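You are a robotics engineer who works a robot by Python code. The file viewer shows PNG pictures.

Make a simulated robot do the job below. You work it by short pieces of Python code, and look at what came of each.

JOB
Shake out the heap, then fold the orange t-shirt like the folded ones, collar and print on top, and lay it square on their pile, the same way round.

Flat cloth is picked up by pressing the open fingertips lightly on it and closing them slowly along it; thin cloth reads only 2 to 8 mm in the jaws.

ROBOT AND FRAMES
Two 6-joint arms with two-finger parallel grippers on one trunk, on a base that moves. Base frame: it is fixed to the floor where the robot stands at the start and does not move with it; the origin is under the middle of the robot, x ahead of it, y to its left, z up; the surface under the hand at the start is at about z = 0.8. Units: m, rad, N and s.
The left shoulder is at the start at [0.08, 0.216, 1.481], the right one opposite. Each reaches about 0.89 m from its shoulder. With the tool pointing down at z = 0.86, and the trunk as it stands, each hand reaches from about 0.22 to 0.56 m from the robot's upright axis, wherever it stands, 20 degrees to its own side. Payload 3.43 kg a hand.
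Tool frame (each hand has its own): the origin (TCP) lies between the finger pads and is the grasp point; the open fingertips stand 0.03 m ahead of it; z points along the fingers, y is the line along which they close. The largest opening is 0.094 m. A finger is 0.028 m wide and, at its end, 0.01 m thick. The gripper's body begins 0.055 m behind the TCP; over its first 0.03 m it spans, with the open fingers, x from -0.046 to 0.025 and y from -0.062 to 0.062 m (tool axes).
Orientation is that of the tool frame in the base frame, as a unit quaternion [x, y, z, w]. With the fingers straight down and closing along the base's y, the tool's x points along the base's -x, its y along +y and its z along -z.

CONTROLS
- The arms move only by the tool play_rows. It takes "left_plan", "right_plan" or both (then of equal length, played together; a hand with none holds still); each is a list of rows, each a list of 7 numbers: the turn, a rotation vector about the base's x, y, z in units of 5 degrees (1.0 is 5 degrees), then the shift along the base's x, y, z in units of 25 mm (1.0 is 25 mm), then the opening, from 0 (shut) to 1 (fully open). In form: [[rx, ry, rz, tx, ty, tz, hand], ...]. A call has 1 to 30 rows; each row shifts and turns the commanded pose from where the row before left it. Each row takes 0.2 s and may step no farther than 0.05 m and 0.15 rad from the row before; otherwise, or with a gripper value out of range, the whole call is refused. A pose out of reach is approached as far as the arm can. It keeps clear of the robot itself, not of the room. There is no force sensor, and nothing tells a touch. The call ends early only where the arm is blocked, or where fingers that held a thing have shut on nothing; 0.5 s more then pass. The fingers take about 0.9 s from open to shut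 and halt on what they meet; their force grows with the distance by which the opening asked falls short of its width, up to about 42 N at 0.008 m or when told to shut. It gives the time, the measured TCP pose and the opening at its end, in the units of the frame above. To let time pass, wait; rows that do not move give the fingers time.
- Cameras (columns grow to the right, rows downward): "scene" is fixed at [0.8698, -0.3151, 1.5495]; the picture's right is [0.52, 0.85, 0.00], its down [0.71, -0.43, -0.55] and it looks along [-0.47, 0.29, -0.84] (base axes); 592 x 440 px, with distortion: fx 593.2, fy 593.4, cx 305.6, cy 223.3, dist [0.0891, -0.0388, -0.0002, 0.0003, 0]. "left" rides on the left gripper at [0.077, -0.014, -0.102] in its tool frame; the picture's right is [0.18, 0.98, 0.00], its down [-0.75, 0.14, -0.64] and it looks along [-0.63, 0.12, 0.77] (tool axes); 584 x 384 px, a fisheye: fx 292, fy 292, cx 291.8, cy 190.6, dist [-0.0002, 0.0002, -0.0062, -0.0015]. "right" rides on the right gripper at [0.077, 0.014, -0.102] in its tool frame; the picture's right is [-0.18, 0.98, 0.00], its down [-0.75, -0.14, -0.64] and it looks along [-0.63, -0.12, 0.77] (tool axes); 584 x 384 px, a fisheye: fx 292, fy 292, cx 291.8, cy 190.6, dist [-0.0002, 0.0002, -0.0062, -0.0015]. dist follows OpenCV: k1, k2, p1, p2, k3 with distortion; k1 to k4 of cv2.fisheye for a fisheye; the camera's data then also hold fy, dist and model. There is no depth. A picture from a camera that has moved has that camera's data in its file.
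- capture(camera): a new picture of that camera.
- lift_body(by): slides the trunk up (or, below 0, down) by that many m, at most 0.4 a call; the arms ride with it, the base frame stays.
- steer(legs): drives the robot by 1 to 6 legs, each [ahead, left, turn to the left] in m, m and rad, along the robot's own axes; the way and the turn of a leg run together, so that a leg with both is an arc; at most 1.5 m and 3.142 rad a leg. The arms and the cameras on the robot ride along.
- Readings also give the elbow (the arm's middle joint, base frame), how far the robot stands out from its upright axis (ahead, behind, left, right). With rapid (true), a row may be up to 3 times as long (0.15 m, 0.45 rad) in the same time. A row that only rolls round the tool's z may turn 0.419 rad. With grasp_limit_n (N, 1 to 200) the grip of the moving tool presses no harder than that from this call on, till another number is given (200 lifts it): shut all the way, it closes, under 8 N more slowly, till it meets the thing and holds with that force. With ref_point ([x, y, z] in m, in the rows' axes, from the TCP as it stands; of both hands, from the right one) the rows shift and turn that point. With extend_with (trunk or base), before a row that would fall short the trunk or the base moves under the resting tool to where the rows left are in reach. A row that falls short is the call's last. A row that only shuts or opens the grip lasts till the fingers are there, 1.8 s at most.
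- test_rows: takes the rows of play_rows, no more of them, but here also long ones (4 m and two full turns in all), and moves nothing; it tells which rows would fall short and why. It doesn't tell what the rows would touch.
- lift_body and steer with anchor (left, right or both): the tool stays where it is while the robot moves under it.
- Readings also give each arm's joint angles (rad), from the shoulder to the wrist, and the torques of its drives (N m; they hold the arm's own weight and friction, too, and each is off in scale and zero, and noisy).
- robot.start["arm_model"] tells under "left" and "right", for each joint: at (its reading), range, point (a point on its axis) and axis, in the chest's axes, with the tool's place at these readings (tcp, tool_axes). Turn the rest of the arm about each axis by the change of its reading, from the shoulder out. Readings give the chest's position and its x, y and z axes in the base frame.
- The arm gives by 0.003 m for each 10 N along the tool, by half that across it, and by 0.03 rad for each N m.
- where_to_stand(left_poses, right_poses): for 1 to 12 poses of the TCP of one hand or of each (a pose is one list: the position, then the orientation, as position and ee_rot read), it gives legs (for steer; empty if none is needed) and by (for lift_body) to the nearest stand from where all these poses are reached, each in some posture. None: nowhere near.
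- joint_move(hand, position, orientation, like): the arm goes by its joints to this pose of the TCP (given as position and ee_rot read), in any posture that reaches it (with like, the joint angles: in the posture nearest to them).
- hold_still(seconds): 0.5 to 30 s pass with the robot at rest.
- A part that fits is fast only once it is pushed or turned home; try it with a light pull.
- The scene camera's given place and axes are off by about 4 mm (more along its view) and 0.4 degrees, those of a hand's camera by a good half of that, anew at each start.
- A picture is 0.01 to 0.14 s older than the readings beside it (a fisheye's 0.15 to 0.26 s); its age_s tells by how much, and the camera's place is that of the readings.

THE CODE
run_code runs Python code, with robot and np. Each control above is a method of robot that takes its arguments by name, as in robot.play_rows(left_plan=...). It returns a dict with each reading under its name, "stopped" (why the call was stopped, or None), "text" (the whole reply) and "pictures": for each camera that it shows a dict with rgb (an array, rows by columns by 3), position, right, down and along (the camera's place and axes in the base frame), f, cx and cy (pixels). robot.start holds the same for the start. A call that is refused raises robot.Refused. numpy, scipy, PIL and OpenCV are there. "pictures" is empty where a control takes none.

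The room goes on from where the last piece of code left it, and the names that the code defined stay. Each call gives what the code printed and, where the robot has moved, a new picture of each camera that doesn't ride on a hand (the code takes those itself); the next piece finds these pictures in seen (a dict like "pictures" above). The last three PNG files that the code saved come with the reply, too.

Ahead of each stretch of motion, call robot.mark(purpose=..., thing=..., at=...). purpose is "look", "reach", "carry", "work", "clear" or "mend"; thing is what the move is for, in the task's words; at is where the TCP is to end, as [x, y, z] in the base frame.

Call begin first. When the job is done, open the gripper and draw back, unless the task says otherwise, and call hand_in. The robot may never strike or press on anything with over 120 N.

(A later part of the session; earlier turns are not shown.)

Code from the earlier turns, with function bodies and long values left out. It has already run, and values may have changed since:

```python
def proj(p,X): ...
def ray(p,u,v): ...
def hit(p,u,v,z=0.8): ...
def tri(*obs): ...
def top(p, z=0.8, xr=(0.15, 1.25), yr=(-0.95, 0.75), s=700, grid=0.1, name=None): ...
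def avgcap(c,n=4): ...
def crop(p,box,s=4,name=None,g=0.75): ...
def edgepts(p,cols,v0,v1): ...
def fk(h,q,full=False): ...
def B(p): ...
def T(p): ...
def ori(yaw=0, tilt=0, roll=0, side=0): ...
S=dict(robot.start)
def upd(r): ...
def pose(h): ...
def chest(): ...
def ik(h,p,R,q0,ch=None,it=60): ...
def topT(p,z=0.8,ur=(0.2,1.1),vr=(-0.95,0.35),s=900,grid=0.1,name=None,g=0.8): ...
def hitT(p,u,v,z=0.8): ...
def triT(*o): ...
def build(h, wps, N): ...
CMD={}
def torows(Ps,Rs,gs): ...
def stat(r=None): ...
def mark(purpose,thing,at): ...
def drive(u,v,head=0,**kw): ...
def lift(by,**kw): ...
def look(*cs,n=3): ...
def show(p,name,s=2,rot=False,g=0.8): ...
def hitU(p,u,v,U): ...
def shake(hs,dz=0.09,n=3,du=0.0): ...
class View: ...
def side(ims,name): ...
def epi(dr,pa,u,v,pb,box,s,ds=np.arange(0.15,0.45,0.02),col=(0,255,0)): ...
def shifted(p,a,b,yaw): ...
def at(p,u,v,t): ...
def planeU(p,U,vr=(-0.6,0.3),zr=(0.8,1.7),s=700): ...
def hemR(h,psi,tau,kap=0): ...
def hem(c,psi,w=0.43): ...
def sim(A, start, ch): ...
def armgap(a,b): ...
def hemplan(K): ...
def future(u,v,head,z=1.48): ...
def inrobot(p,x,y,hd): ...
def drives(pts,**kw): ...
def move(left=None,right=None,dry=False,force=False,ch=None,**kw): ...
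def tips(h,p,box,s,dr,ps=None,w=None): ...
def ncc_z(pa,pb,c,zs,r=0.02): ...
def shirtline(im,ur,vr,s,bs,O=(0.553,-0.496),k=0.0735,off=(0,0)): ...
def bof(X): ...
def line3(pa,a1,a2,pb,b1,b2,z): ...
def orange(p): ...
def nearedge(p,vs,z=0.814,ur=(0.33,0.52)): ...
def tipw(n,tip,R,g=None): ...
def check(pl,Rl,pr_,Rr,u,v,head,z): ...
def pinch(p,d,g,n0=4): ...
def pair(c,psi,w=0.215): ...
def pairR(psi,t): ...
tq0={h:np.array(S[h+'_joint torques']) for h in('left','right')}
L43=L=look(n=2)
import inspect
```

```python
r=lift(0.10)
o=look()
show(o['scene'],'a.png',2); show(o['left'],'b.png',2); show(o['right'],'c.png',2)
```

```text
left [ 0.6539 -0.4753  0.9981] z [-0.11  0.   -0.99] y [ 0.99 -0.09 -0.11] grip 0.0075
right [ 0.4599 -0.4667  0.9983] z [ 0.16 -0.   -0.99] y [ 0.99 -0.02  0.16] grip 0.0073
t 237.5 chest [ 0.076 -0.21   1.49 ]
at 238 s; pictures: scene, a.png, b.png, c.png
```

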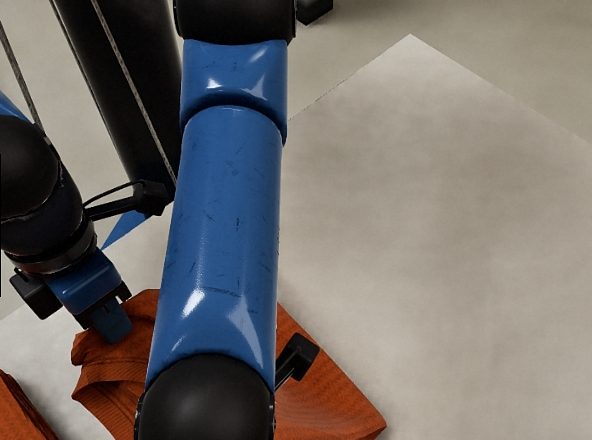

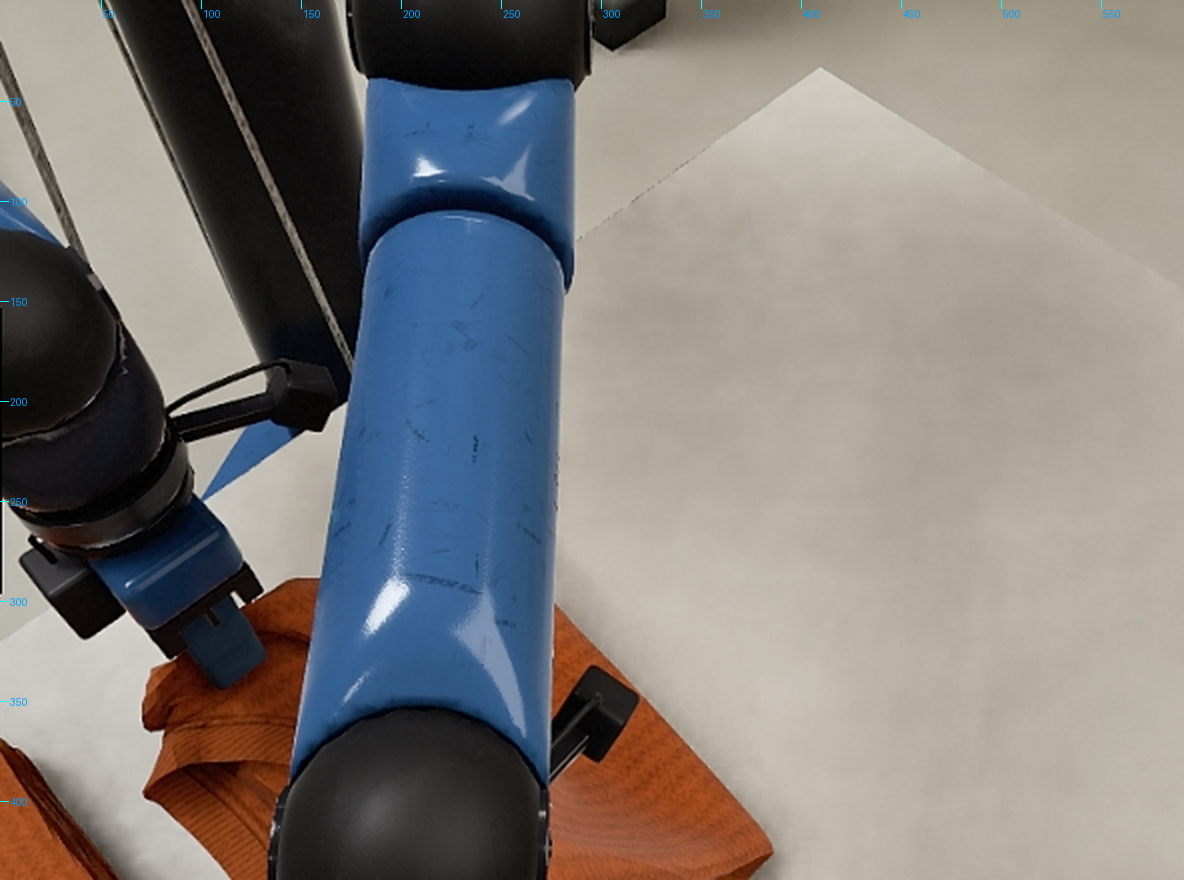

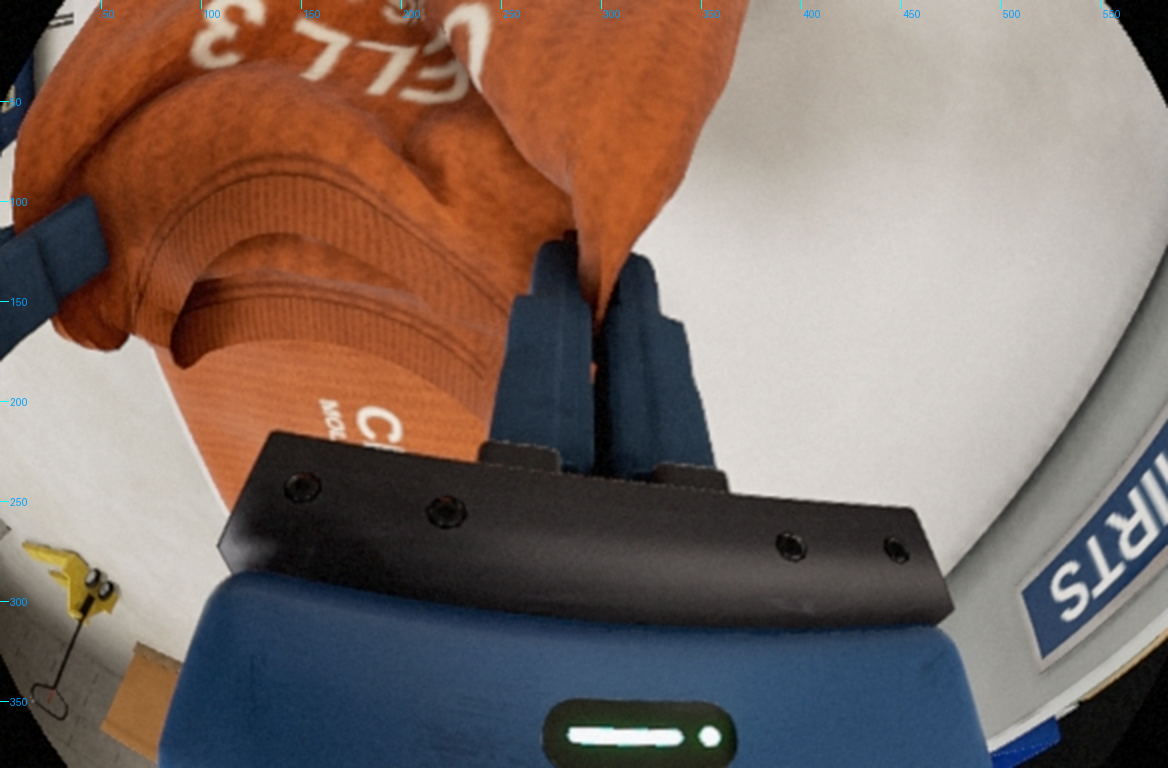

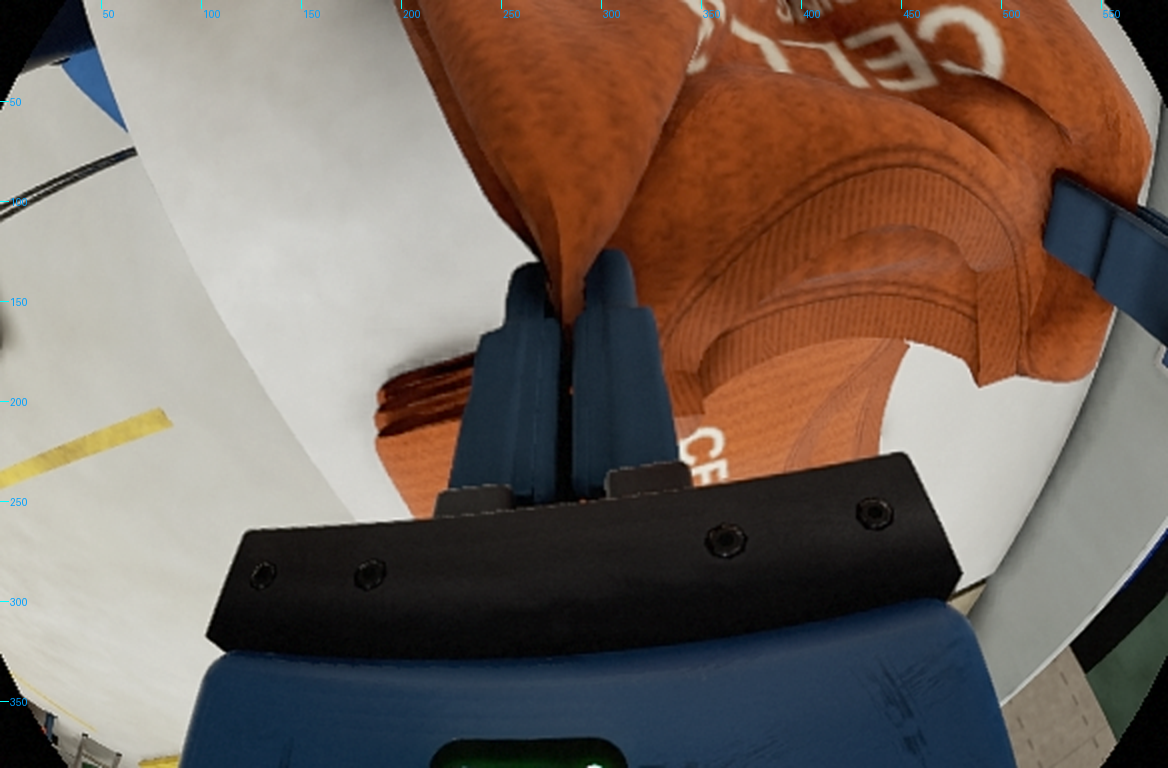

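```python
pl,Rl=pose('left'); pr_,Rr=pose('right')
c0=(pl+pr_)/2; print(c0, np.linalg.norm(pl-pr_), np.degrees(np.arctan2(-(pl-pr_)[0],(pl-pr_)[1])))
def wps(lst,w=0.196):
    L=[];R_=[]
    for n,c,psi,t in lst:
        a,b=pair(c,psi,w); ra,rb=pairR(psi,t); L.append((n,a,ra,None)); R_.append((n,b,rb,None))
    return L,R_
L,R_=wps([(5,(0.555,-0.462,1.09),-86,3),(10,(0.53,-0.45,1.165),-66,12),(15,(0.485,-0.44,1.20),-44,28),(21,(0.445,-0.432,1.215),-31,48)])
pl_=move(left=L,right=R_,dry=True)
print(robot.test_rows(**pl_)['text'])
for t,u,z in[(48,0.40,1.215),(55,0.36,1.19),(55,0.345,1.17),(40,0.5,1.08),(15,0.61,0.885)]:
    a,b=pair((u,-0.722,z),0,0.196); ra,rb=pairR(0,t); print(t,u,z); check(a,ra,b,rb,-0.03,-0.722,0,1.49)
```

```text
[ 0.55692536 -0.47101144  0.9982    ] 0.19415390802144575 -92.52448915695679
left N 21 step 0.020 rot 0.101 ikerr 0.0389@10 elbowz 1.13 q5 2.01 q [-0.44 -0.13  0.    2.57 -0.26 -1.63  0.41]
right N 21 step 0.020 rot 0.088 ikerr 0.0456@10 elbowz 1.13 q5 2.01 q [-0.49 -0.1   0.    2.56 -0.25 -1.65  0.39]
arm gap 0.167
left hand would fall short: row 7, 8, 9, 10 (row 7: joint 5 at its end (1 is at the shoulder); short by 0.016 m and 0.052 rad; no clear posture reaches the last pose from here; it does with the base -0.071 m ahead and 0.071 to the left; it does with the tool turned by [0.087, 0.244, -0.035] rad about the base axes; with extend_with the robot looks for a place from which the rows are in reach)
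right hand would fall short: row 6, 7, 8, 9, 10 (row 6: joint 5 at its end (1 is at the shoulder); short by 0.019 m and 0.07 rad; another posture of the arm reaches the last pose; with extend_with the robot looks for a place from which the rows are in reach)
48 0.4 1.215
(array([-0.47, -0.11,  0.  ,  2.57, -0.26, -1.64,  0.4 ]), np.float64(0.0068), array([ 0.05, -0.5 ,  1.13])) 
 (array([-0.46, -0.11,  0.  ,  2.57, -0.26, -1.64,  0.4 ]), np.float64(0.0068), array([ 0.05, -0.94,  1.13])) gap 0.196
55 0.36 1.19
(array([-0.63, -0.36,  0.  ,  2.57, -0.46, -1.33,  0.61]), np.float64(0.0155), array([-0.03, -0.45,  1.14])) 
 (array([-0.63, -0.36,  0.  ,  2.57, -0.46, -1.33,  0.61]), np.float64(0.0155), array([-0.03, -0.99,  1.14])) gap 0.196
55 0.345 1.17
(array([-0.68, -0.45,  0.  ,  2.57, -0.5 , -1.27,  0.69]), np.float64(0.0075), array([-0.05, -0.43,  1.15])) 
 (array([-0.68, -0.45,  0.  ,  2.57, -0.5 , -1.27,  0.68]), np.float64(0.0075), array([-0.05, -1.02,  1.15])) gap 0.196
40 0.5 1.08
(array([-0.29, -0.01,  0.  ,  2.05, -0.09, -1.33,  0.33]), np.float64(0.0002), array([ 0.08, -0.52,  1.13])) 
 (array([-0.29, -0.01,  0.  ,  2.05, -0.09, -1.33,  0.33]), np.float64(0.0002), array([ 0.08, -0.93,  1.13])) gap 0.196
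15 0.61 0.885
(array([-0.18,  0.54,  0.  ,  0.77,  0.1 , -1.03,  0.15]), np.float64(0.0), array([ 0.26, -0.54,  1.2 ])) 
 (array([-0.18,  0.54,  0.  ,  0.77,  0.1 , -1.03,  0.15]), np.float64(0.0), array([ 0.26, -0.9 ,  1.2 ])) gap 0.196
at 238 s; pictures: scene
```

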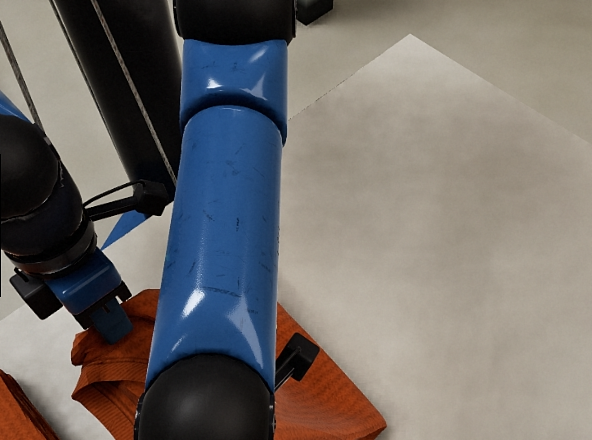

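```python
def feas(c,psi,t,w=0.196,ch=None,sl=-8,sr=8):
    a,b=pair(c,psi,w); out=[]
    for h,p,R in(('left',a,ori(psi,t,0,sl)),('right',b,ori(psi,t,0,sr))):
        q,e,er,pts=ik(h,p,R,S[h+'_joint angles'],ch,200); out.append((e+0.2*er,abs(q[5]),q[3],q[0]))
    return out
for psi in(-85,-70,-55,-40,-31):
  for z in(1.09,1.13,1.17,1.21):
    s=''
    for t in(0,15,30,45,60):
        o=feas((0.53,-0.46,z),psi,t)
        s+=' | t%d %.2f %.2f %s'%(t,o[0][1],o[1][1],'ok' if max(o[0][0],o[1][0])<0.001 else 'XX')
    print(psi,z,s)
```

```text
-85 1.09  | t0 2.01 2.01 XX | t15 1.90 2.00 ok | t30 1.72 1.95 ok | t45 1.51 1.90 ok | t60 1.30 1.87 ok
-85 1.13  | t0 2.01 2.01 XX | t15 2.00 2.01 XX | t30 1.82 2.01 XX | t45 1.60 1.98 ok | t60 1.37 1.93 ok
-85 1.17  | t0 2.01 2.01 XX | t15 2.01 2.01 XX | t30 1.91 2.01 XX | t45 1.69 2.01 XX | t60 1.45 1.97 ok
-85 1.21  | t0 2.01 2.01 XX | t15 2.01 2.01 XX | t30 2.00 2.01 XX | t45 1.77 2.01 XX | t60 1.52 2.01 XX
-70 1.09  | t0 2.01 2.01 XX | t15 1.89 1.94 ok | t30 1.67 1.81 ok | t45 1.40 1.69 ok | t60 1.12 1.61 ok
-70 1.13  | t0 2.01 2.01 XX | t15 2.00 2.01 XX | t30 1.77 1.92 ok | t45 1.51 1.78 ok | t60 1.21 1.68 ok
-70 1.17  | t0 2.01 2.01 XX | t15 2.01 2.01 XX | t30 1.88 2.01 XX | t45 1.61 1.88 ok | t60 1.31 1.74 ok
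-70 1.21  | t0 2.01 2.01 XX | t15 2.01 2.01 XX | t30 1.98 2.01 XX | t45 1.71 1.96 ok | t60 1.41 1.80 ok
-55 1.09  | t0 2.01 2.01 XX | t15 1.88 1.89 ok | t30 1.62 1.68 ok | t45 1.30 1.48 ok | t60 0.94 1.32 ok
-55 1.13  | t0 2.01 2.01 XX | t15 1.99 2.01 ok | t30 1.74 1.81 ok | t45 1.42 1.59 ok | t60 1.06 1.40 ok
-55 1.17  | t0 2.01 2.01 XX | t15 2.01 2.01 XX | t30 1.86 1.93 ok | t45 1.55 1.70 ok | t60 1.18 1.49 ok
-55 1.21  | t0 2.01 2.01 XX | t15 2.01 2.01 XX | t30 1.97 2.01 XX | t45 1.67 1.81 ok | t60 1.30 1.58 ok
-40 1.09  | t0 2.01 2.01 XX | t15 1.88 1.86 ok | t30 1.59 1.60 ok | t45 1.24 1.31 ok | t60 0.84 1.03 ok
-40 1.13  | t0 2.01 2.01 XX | t15 2.00 1.98 ok | t30 1.72 1.73 ok | t45 1.37 1.44 ok | t60 0.97 1.14 ok
-40 1.17  | t0 2.01 2.01 XX | t15 2.01 2.01 XX | t30 1.85 1.86 ok | t45 1.51 1.56 ok | t60 1.11 1.25 ok
-40 1.21  | t0 2.01 2.01 XX | t15 2.01 2.01 XX | t30 1.98 1.98 ok | t45 1.65 1.69 ok | t60 1.25 1.37 ok
-31 1.09  | t0 2.01 2.01 XX | t15 1.88 1.85 ok | t30 1.59 1.58 ok | t45 1.24 1.25 ok | t60 0.86 0.91 ok
-31 1.13  | t0 2.01 2.01 XX | t15 2.00 1.97 ok | t30 1.72 1.70 ok | t45 1.38 1.38 ok | t60 0.99 1.03 ok
-31 1.17  | t0 2.01 2.01 XX | t15 2.01 2.01 XX | t30 1.85 1.83 ok | t45 1.52 1.51 ok | t60 1.13 1.16 ok
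-31 1.21  | t0 2.01 2.01 XX | t15 2.01 2.01 XX | t30 1.99 1.96 ok | t45 1.66 1.65 ok | t60 1.27 1.29 ok
at 238 s; pictures: none, as the robot has not moved
```

```python
L,R_=wps([(5,(0.555,-0.462,1.065),-86,22),(10,(0.54,-0.452,1.145),-68,38),(15,(0.50,-0.445,1.195),-46,48),(21,(0.462,-0.442,1.21),-31,55)])
pl_=move(left=L,right=R_,dry=True)
t=robot.test_rows(**pl_)['text'];print(t)
if 'short' not in t:
    mark('carry','folded orange t-shirt, to the pile',(0.51,-0.36,1.21))
    move(left=L,right=R_)
    o=look()
    show(o['scene'],'a.png',2); show(o['left'],'b.png',2); show(o['right'],'c.png',2)
```

```text
left N 21 step 0.020 rot 0.090 ikerr 0.0000@1 elbowz 1.13 q5 1.73 q [-0.43 -0.19  0.    2.55 -0.3  -1.43  0.43]
right N 21 step 0.018 rot 0.080 ikerr 0.0000@15 elbowz 1.13 q5 1.90 q [-0.49 -0.14  0.    2.51 -0.3  -1.43  0.42]
arm gap 0.164
every row is in reach
left N 21 step 0.020 rot 0.090 ikerr 0.0000@1 elbowz 1.13 q5 1.73 q [-0.43 -0.19  0.    2.55 -0.3  -1.43  0.43]
right N 21 step 0.018 rot 0.080 ikerr 0.0000@15 elbowz 1.13 q5 1.90 q [-0.49 -0.14  0.    2.51 -0.3  -1.43  0.42]
arm gap 0.164
left [ 0.5123 -0.3579  1.2111] z [ 0.66 -0.49 -0.56] y [ 0.51  0.85 -0.14] grip 0.0073
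right [ 0.4122 -0.5256  1.2118] z [ 0.74 -0.35 -0.57] y [0.51 0.85 0.14] grip 0.0073
t 242.7 chest [ 0.076 -0.21   1.49 ]
at 248 s; pictures: scene, a.png, b.png, c.png
```

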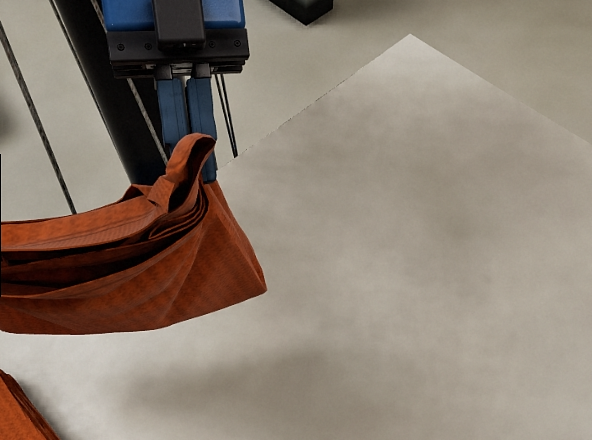

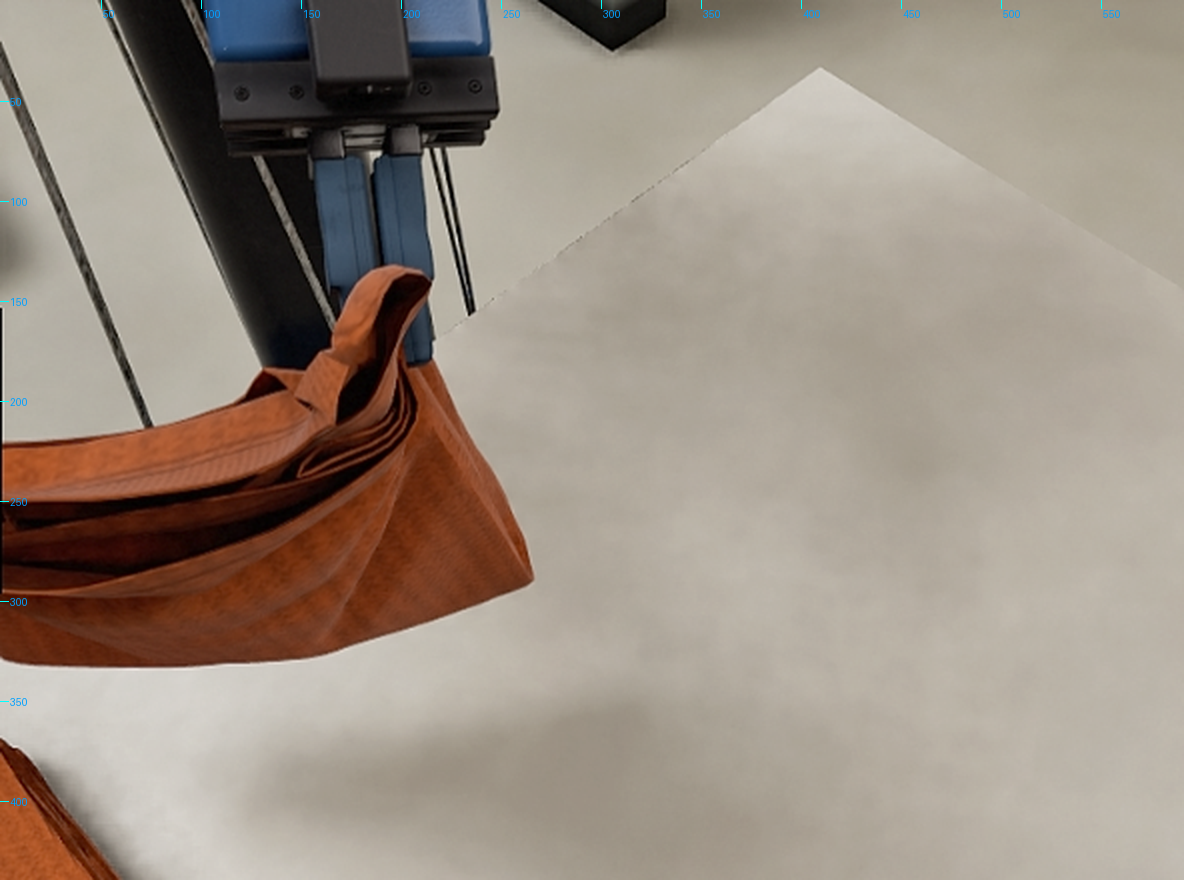

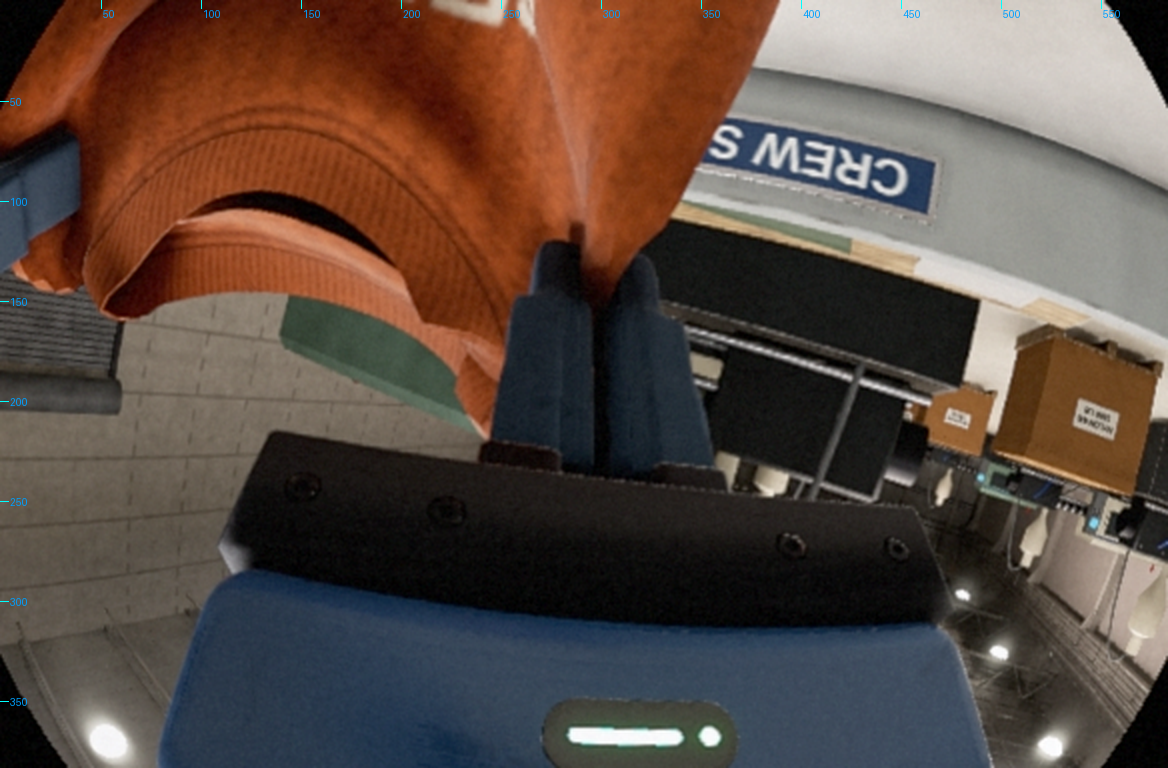

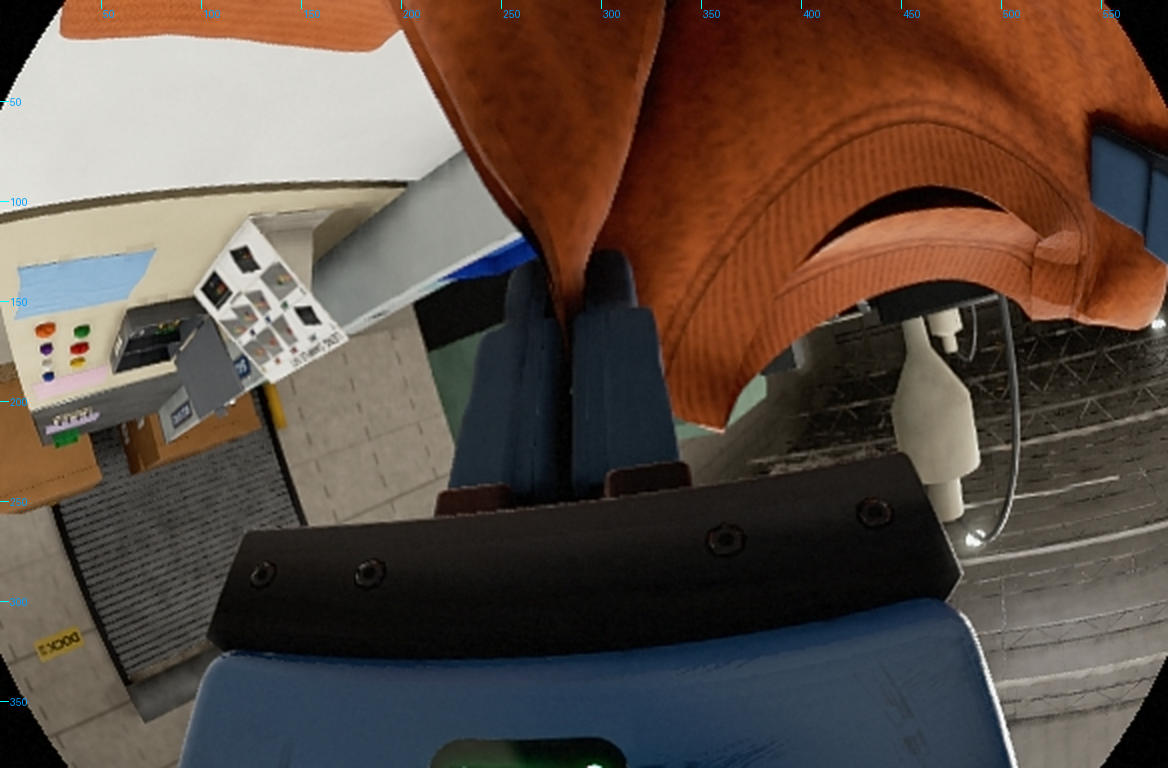

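```python
p=o['scene']
hd=np.radians(-31); ax=np.array([np.cos(hd),np.sin(hd)]); ay=np.array([-np.sin(hd),np.cos(hd)])
c=(pose('left')[0]+pose('right')[0])/2
for px in[(266,291),(215,310),(160,328),(100,332),(50,332)]:
    for z in(0.90,0.92,0.94,0.96):
        q=hitT(p,px[0],px[1],z) if len(inspect.signature(hitT).parameters)>=4 else hitT(p,px,z)
        d=q[:2]-c[:2]; print(px,z,q.round(3),'fwd %.3f left %.3f'%(d@ax,d@ay))
print(S['robot x, y, heading'],chest()[0])
```

```text
(266, 291) 0.9 [ 0.51  -0.305  0.9  ] fwd -0.030 left 0.142
(266, 291) 0.92 [ 0.518 -0.311  0.92 ] fwd -0.019 left 0.141
(266, 291) 0.94 [ 0.526 -0.317  0.94 ] fwd -0.009 left 0.140
(266, 291) 0.96 [ 0.535 -0.323  0.96 ] fwd 0.001 left 0.139
(215, 310) 0.9 [ 0.486 -0.365  0.9  ] fwd -0.019 left 0.078
(215, 310) 0.92 [ 0.495 -0.369  0.92 ] fwd -0.009 left 0.079
(215, 310) 0.94 [ 0.504 -0.374  0.94 ] fwd 0.001 left 0.080
(215, 310) 0.96 [ 0.513 -0.378  0.96 ] fwd 0.011 left 0.081
(160, 328) 0.9 [ 0.459 -0.425  0.9  ] fwd -0.011 left 0.013
(160, 328) 0.92 [ 0.469 -0.428  0.92 ] fwd -0.001 left 0.016
(160, 328) 0.94 [ 0.479 -0.43   0.94 ] fwd 0.008 left 0.019
(160, 328) 0.96 [ 0.489 -0.432  0.96 ] fwd 0.018 left 0.022
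(100, 332) 0.9 [ 0.415 -0.477  0.9  ] fwd -0.022 left -0.055
(100, 332) 0.92 [ 0.426 -0.478  0.92 ] fwd -0.012 left -0.049
(100, 332) 0.94 [ 0.438 -0.479  0.94 ] fwd -0.002 left -0.044
(100, 332) 0.96 [ 0.449 -0.479  0.96 ] fwd 0.008 left -0.039
(50, 332) 0.9 [ 0.375 -0.518  0.9  ] fwd -0.035 left -0.110
(50, 332) 0.92 [ 0.388 -0.517  0.92 ] fwd -0.025 left -0.103
(50, 332) 0.94 [ 0.4   -0.516  0.94 ] fwd -0.015 left -0.096
(50, 332) 0.96 [ 0.413 -0.516  0.96 ] fwd -0.004 left -0.089
[0.1197, -0.1891, -0.35] [ 0.07568909 -0.20997715  1.4902    ]
at 248 s; pictures: none, as the robot has not moved
```

```python
for ub,zc in[(-0.10,1.41),(-0.10,1.36),(-0.07,1.41),(-0.07,1.38)]:
  for t,u,z in[(55,0.35,1.14),(12,0.615,0.885),(5,0.615,0.885)]:
    a,b=pair((u,-0.723,z),0,0.24 if t<20 else 0.196); ra,rb=pairR(0,t); print('base',ub,zc,'|',t,u,z); check(a,ra,b,rb,ub,-0.723,0,zc)
pl,Rl=pose('left')
for d in(-0.0036-0.01,0.0036+0.01):
    print(np.round(proj(o['scene'],B(pl+0.03*Rl[:,2]+d*Rl[:,1]-0.014*Rl[:,0])),1))
for z in(0.858,0.89,0.92): print(z,np.round(proj(o['scene'],B([0.335,-0.585,z])),1),np.round(proj(o['scene'],B([0.45,-0.585,z])),1))
```

```text
base -0.1 1.41 | 55 0.35 1.14
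(array([-0.46, -0.14,  0.  ,  2.55, -0.3 , -1.48,  0.41]), np.float64(0.0), array([-0.03, -0.5 ,  1.05])) 
 (array([-0.46, -0.14,  0.  ,  2.55, -0.3 , -1.47,  0.41]), np.float64(0.0), array([-0.03, -0.95,  1.05])) gap 0.196
base -0.1 1.41 | 12 0.615 0.885
(array([-0.11,  0.87,  0.  ,  0.43,  0.13, -1.08,  0.08]), np.float64(0.0002), array([ 0.28, -0.54,  1.2 ])) 
 (array([-0.11,  0.87,  0.  ,  0.43,  0.13, -1.08,  0.08]), np.float64(0.0002), array([ 0.28, -0.9 ,  1.2 ])) gap 0.240
base -0.1 1.41 | 5 0.615 0.885
(array([-0.11,  1.02,  0.  ,  0.15,  0.14, -1.06,  0.05]), np.float64(0.017), array([ 0.31, -0.54,  1.25])) 
 (array([-0.11,  1.02,  0.  ,  0.14,  0.14, -1.06,  0.05]), np.float64(0.017), array([ 0.31, -0.9 ,  1.25])) gap 0.240
base -0.1 1.36 | 55 0.35 1.14
(array([-0.47,  0.03,  0.  ,  2.57, -0.32, -1.66,  0.36]), np.float64(0.0205), array([ 0.02, -0.53,  1.  ])) 
 (array([-0.47,  0.03,  0.  ,  2.57, -0.32, -1.66,  0.36]), np.float64(0.0205), array([ 0.02, -0.92,  1.  ])) gap 0.196
base -0.1 1.36 | 12 0.615 0.885
(array([-0.11,  0.77,  0.  ,  0.78,  0.12, -1.33,  0.11]), np.float64(0.0), array([ 0.26, -0.54,  1.13])) 
 (array([-0.11,  0.77,  0.  ,  0.78,  0.12, -1.33,  0.11]), np.float64(0.0), array([ 0.26, -0.91,  1.13])) gap 0.240
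base -0.1 1.36 | 5 0.615 0.885
(array([-0.11,  0.94,  0.  ,  0.47,  0.13, -1.31,  0.09]), np.float64(0.0001), array([ 0.29, -0.54,  1.17])) 
 (array([-0.11,  0.94,  0.  ,  0.47,  0.13, -1.31,  0.09]), np.float64(0.0001), array([ 0.29, -0.9 ,  1.17])) gap 0.240
base -0.07 1.41 | 55 0.35 1.14
(array([-0.54, -0.21,  0.  ,  2.57, -0.38, -1.45,  0.48]), np.float64(0.0169), array([-0.02, -0.49,  1.05])) 
 (array([-0.54, -0.21,  0.  ,  2.57, -0.38, -1.45,  0.48]), np.float64(0.0169), array([-0.02, -0.96,  1.05])) gap 0.196
base -0.07 1.41 | 12 0.615 0.885
(array([-0.12,  0.67,  0.  ,  0.81,  0.12, -1.26,  0.11]), np.float64(0.0), array([ 0.26, -0.54,  1.15])) 
 (array([-0.12,  0.67,  0.  ,  0.81,  0.12, -1.26,  0.11]), np.float64(0.0), array([ 0.26, -0.91,  1.15])) gap 0.240
base -0.07 1.41 | 5 0.615 0.885
(array([-0.11,  0.81,  0.  ,  0.56,  0.13, -1.27,  0.09]), np.float64(0.0), array([ 0.3 , -0.54,  1.19])) 
 (array([-0.11,  0.81,  0.  ,  0.56,  0.13, -1.27,  0.09]), np.float64(0.0), array([ 0.3 , -0.91,  1.19])) gap 0.240
base -0.07 1.38 | 55 0.35 1.14
(array([-0.56, -0.1 ,  0.  ,  2.57, -0.4 , -1.56,  0.45]), np.float64(0.0359), array([ 0.01, -0.51,  1.02])) 
 (array([-0.56, -0.1 ,  0.  ,  2.57, -0.4 , -1.56,  0.45]), np.float64(0.0359), array([ 0.01, -0.94,  1.02])) gap 0.190
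base -0.07 1.38 | 12 0.615 0.885
(array([-0.12,  0.65,  0.  ,  0.94,  0.11, -1.37,  0.12]), np.float64(0.0), array([ 0.26, -0.54,  1.11])) 
 (array([-0.12,  0.65,  0.  ,  0.94,  0.11, -1.37,  0.12]), np.float64(0.0), array([ 0.26, -0.91,  1.11])) gap 0.240
base -0.07 1.38 | 5 0.615 0.885
(array([-0.11,  0.76,  0.  ,  0.75,  0.13, -1.41,  0.11]), np.float64(0.0), array([ 0.28, -0.54,  1.14])) 
 (array([-0.11,  0.76,  0.  ,  0.75,  0.13, -1.41,  0.11]), np.float64(0.0), array([ 0.28, -0.91,  1.14])) gap 0.240
[178.  188.2]
[216.3 184.8]
0.858 [ -7.2 360.9] [ 43.9 432.2]
0.89 [-19.6 351. ] [ 33.  424.5]
0.92 [-32.1 340.9] [ 21.9 416.6]
at 248 s; pictures: none, as the robot has not moved
```

```python
mark('carry','folded orange t-shirt, to the pile',(0.352,-0.625,1.21))
r=drives([(-0.098,-0.723,0)])
print(r['stopped'])
o=look()
show(o['scene'],'a.png',2); show(o['left'],'b.png',2); show(o['right'],'c.png',2)
```

```text
left [ 0.3482 -0.6052  1.2111] z [ 0.82 -0.05 -0.57] y [-0.04  0.99 -0.14] grip 0.0073
right [ 0.3565 -0.8003  1.2116] z [ 0.81  0.11 -0.57] y [-0.04  0.99  0.14] grip 0.007
t 251.6 chest [-0.098 -0.72   1.49 ]
[0.0612, -0.7284, 0.227]
None
at 258 s; pictures: scene, a.png, b.png, c.png
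```

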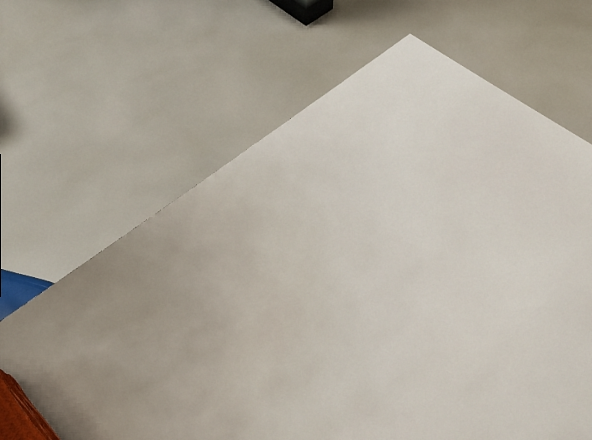

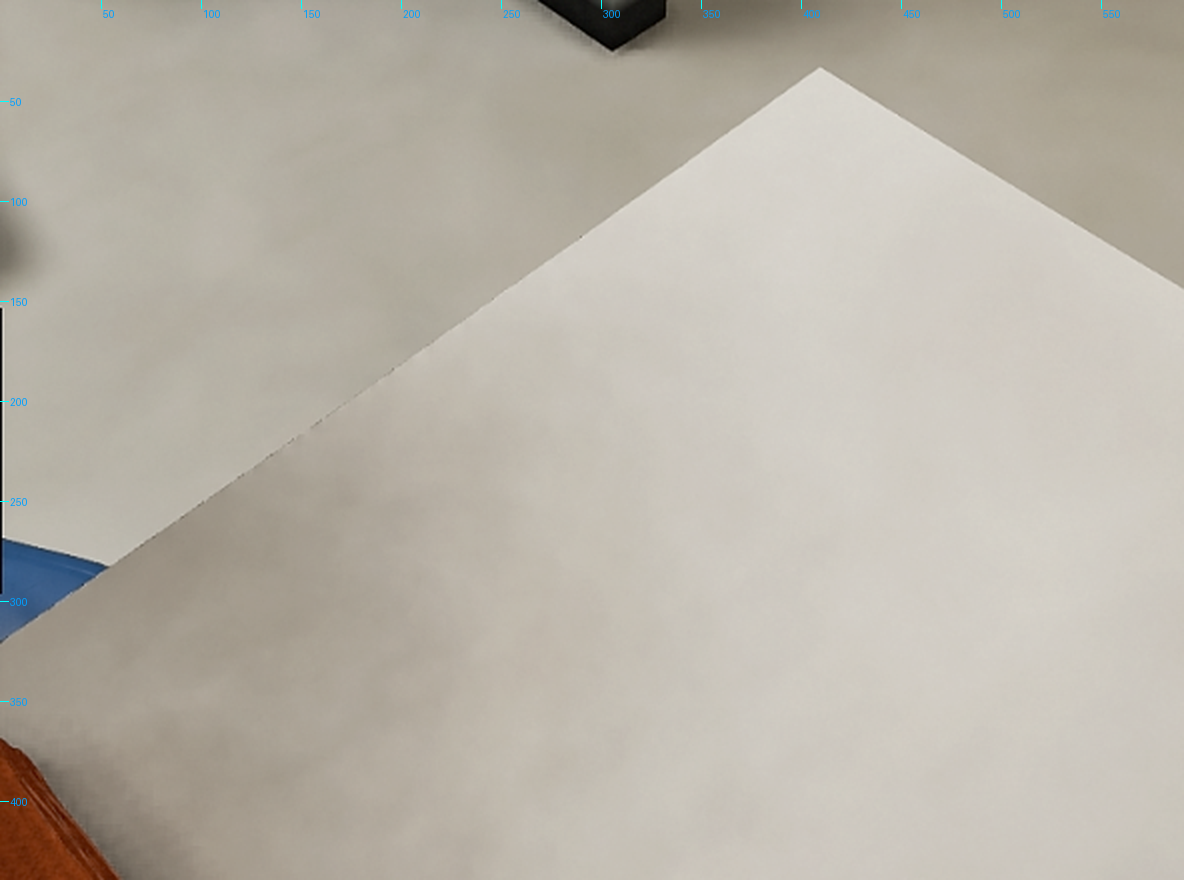

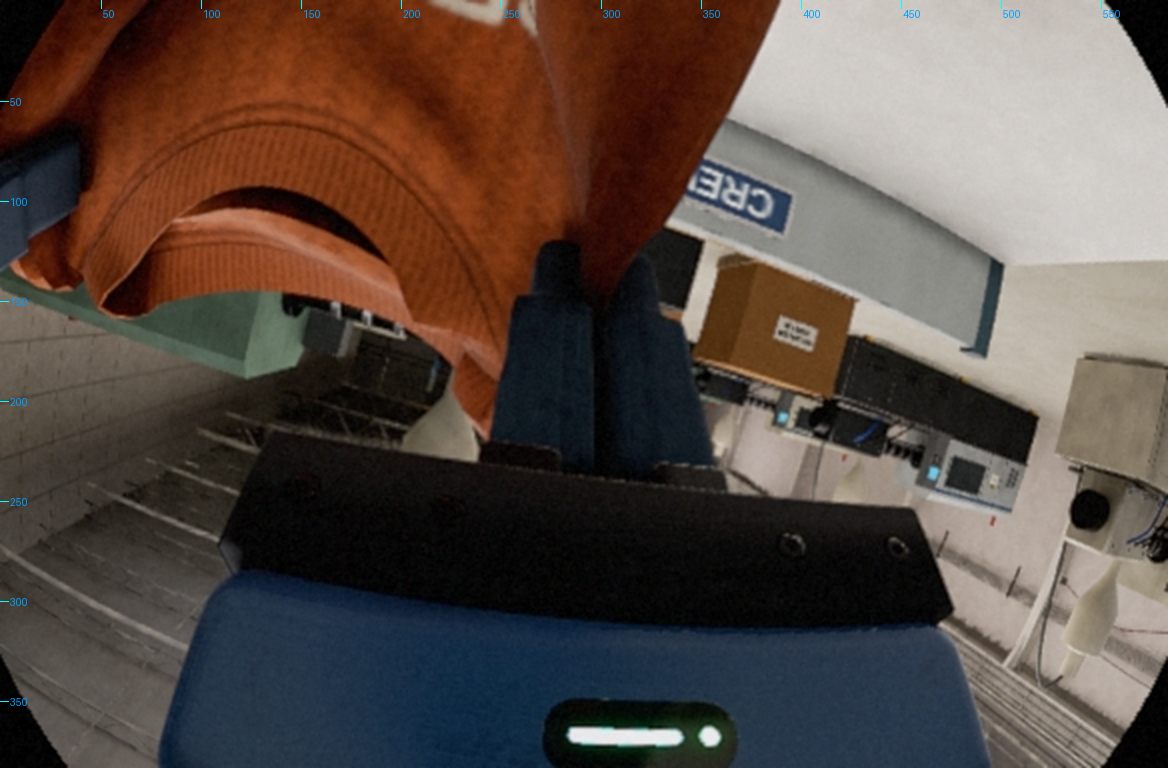

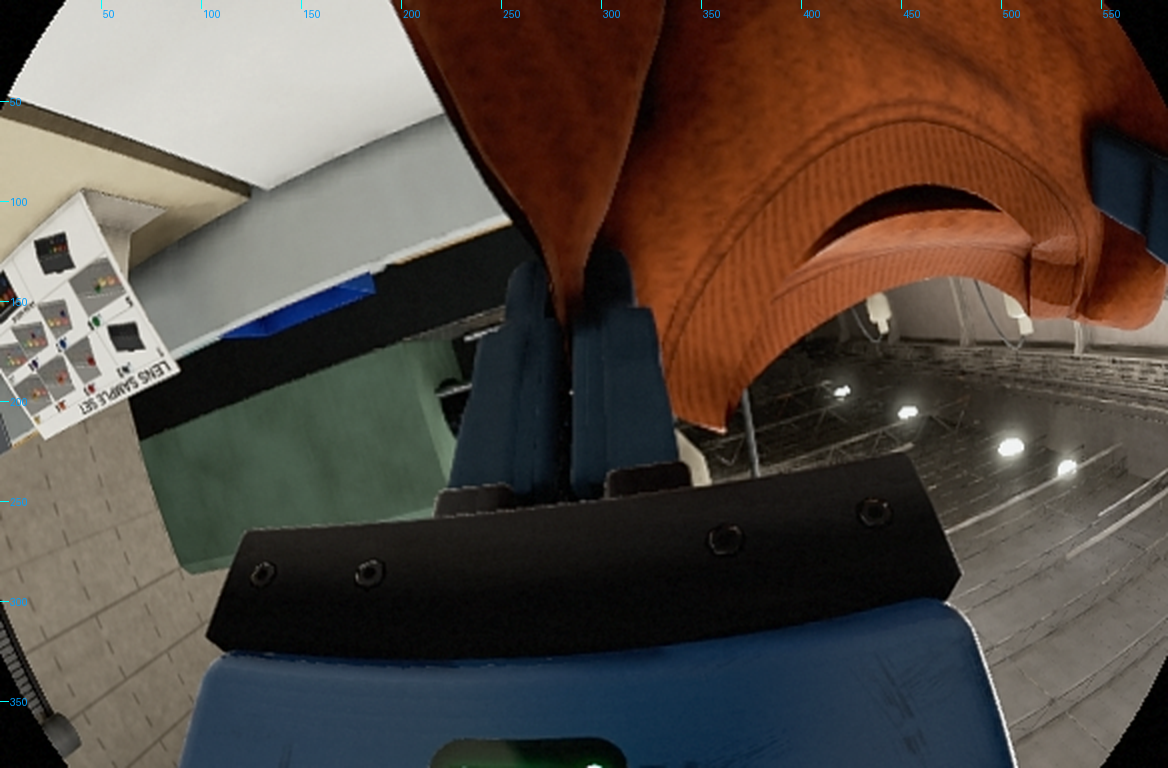

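```python
mark('carry','folded orange t-shirt, onto the pile',(0.56,-0.624,1.0))
lift(-0.04)
def tipwps(lst):
    L=[];R_=[]
    for n,u,z,t,w,*rest in lst:
        v=rest[0] if rest else -0.723
        a,b=pair((u,v,z),0,w); ra,rb=pairR(0,t); L.append(tipw(n,a,ra)); R_.append(tipw(n,b,rb))
    return L,R_
L,R_=tipwps([(4,0.378,1.147,55,0.188),(7,0.386,1.131,55,0.188),(11,0.430,1.111,55,0.189),(15,0.488,1.077,52,0.19),(19,0.538,1.032,44,0.192),(24,0.580,0.972,31,0.194)])
pl_=move(left=L,right=R_,dry=True)
t=robot.test_rows(**pl_)['text'];print(t)
if 'short' not in t:
    move(left=L,right=R_)
    o=look()
    show(o['scene'],'a.png',2); show(o['left'],'b.png',2); show(o['right'],'c.png',2)
```

```text
left [ 0.3481 -0.6072  1.1718] z [ 0.82 -0.05 -0.56] y [-0.04  0.99 -0.14] grip 0.0073
right [ 0.3564 -0.8024  1.1718] z [ 0.81  0.11 -0.57] y [-0.04  0.99  0.14] grip 0.007
t 259.1 chest [-0.098 -0.723  1.45 ]
left N 24 step 0.018 rot 0.045 ikerr 0.0001@8 elbowz 1.09 q5 1.44 q [-0.19  0.38  0.    1.44  0.02 -1.27  0.23]
right N 24 step 0.018 rot 0.045 ikerr 0.0001@8 elbowz 1.09 q5 1.44 q [-0.18  0.38  0.    1.45  0.02 -1.27  0.23]
arm gap 0.193
every row is in reach
left N 24 step 0.018 rot 0.045 ikerr 0.0001@8 elbowz 1.09 q5 1.44 q [-0.19  0.38  0.    1.44  0.02 -1.27  0.23]
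right N 24 step 0.018 rot 0.045 ikerr 0.0001@8 elbowz 1.09 q5 1.44 q [-0.18  0.38  0.    1.45  0.02 -1.27  0.23]
arm gap 0.193
left [ 0.565  -0.6223  0.9963] z [ 0.52 -0.12 -0.85] y [ 0.    0.99 -0.14] grip 0.0073
right [ 0.5652 -0.8236  0.9966] z [ 0.52  0.12 -0.85] y [-0.    0.99  0.14] grip 0.007
t 265.8 chest [-0.097 -0.723  1.45 ]
at 273 s; pictures: scene, a.png, b.png, c.png
```

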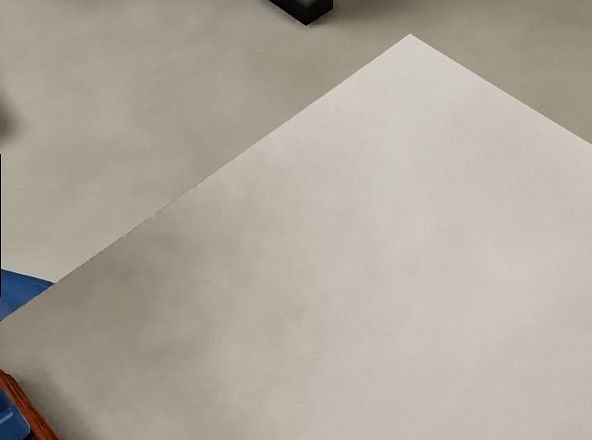

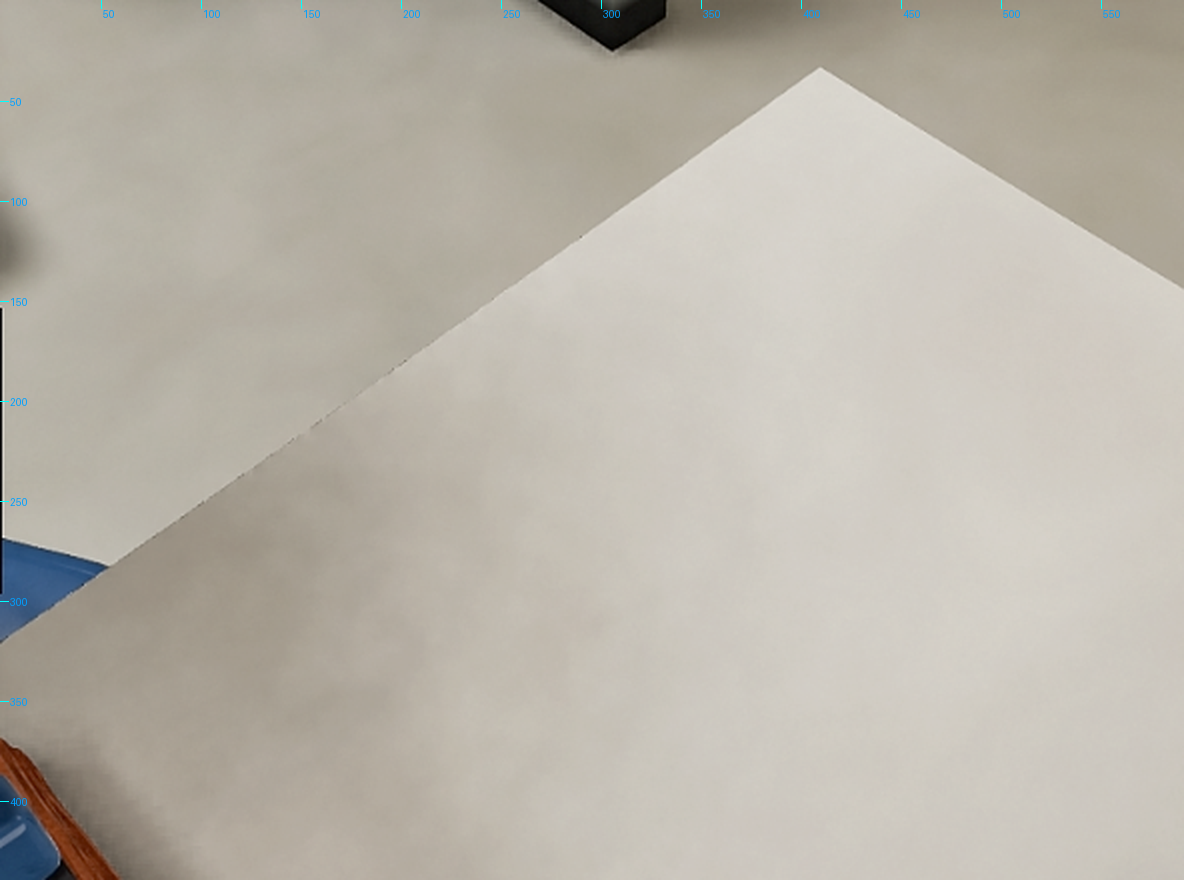

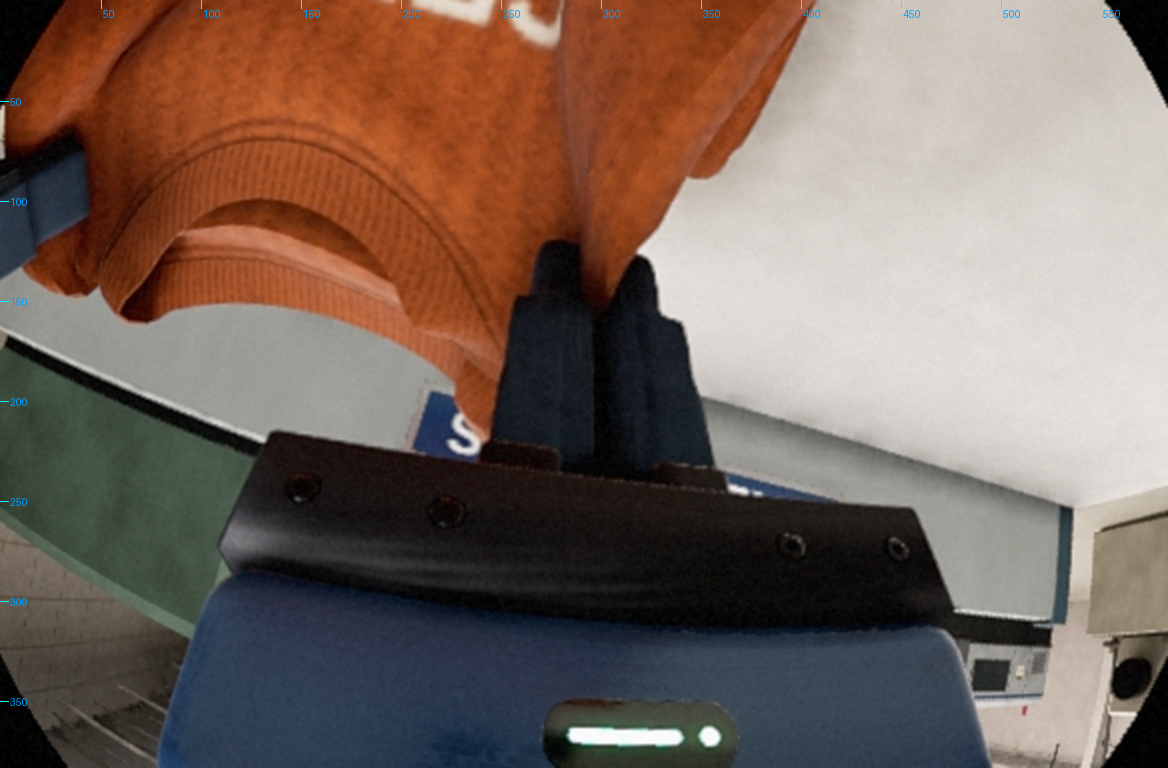

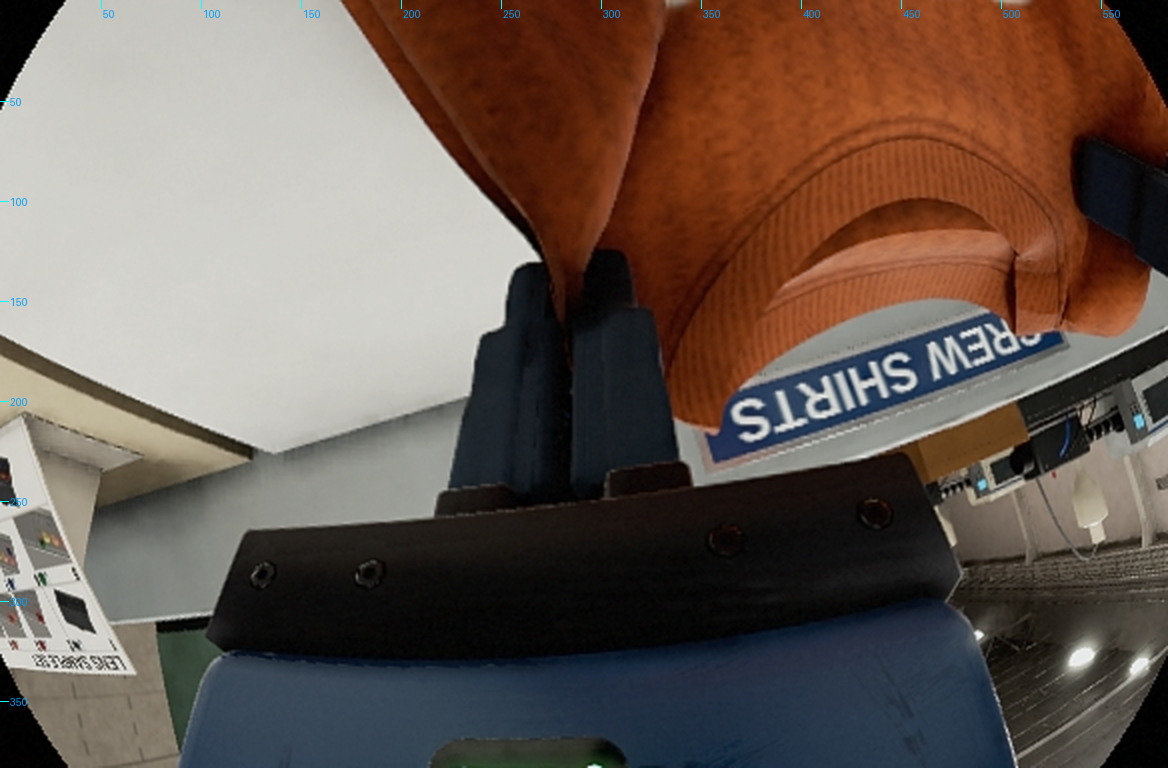

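```python
stat()
o=look()
for px in[(345,88),(355,88),(362,80),(380,50),(398,15)]:
    print(px,[hitT(o['left'],px[0],px[1],z)[:2] for z in(0.82,0.835,0.85)])
crop(o['scene'],(0,340,100,440),8,'a.png',0.6)
crop(o['left'],(300,0,440,120),7,'b.png',0.7)
crop(o['right'],(150,0,300,130),7,'c.png',0.6)
```

```text
left [ 0.565  -0.6223  0.9963] z [ 0.52 -0.12 -0.85] y [ 0.    0.99 -0.14] grip 0.0073
right [ 0.5652 -0.8236  0.9966] z [ 0.52  0.12 -0.85] y [-0.    0.99  0.14] grip 0.007
t 265.8 chest [-0.097 -0.723  1.45 ]
(345, 88) [array([ 0.6921, -0.5817]), array([ 0.6759, -0.585 ]), array([ 0.6596, -0.5882])]
(355, 88) [array([ 0.6867, -0.5716]), array([ 0.6708, -0.5755]), array([ 0.6549, -0.5794])]
(362, 80) [array([ 0.6708, -0.5692]), array([ 0.656 , -0.5732]), array([ 0.6411, -0.5773])]
(380, 50) [array([ 0.6226, -0.5683]), array([ 0.611 , -0.5725]), array([ 0.5993, -0.5766])]
(398, 15) [array([ 0.5773, -0.5698]), array([ 0.5687, -0.5738]), array([ 0.56  , -0.5778])]
at 279 s; pictures: a.png, b.png, c.png
```

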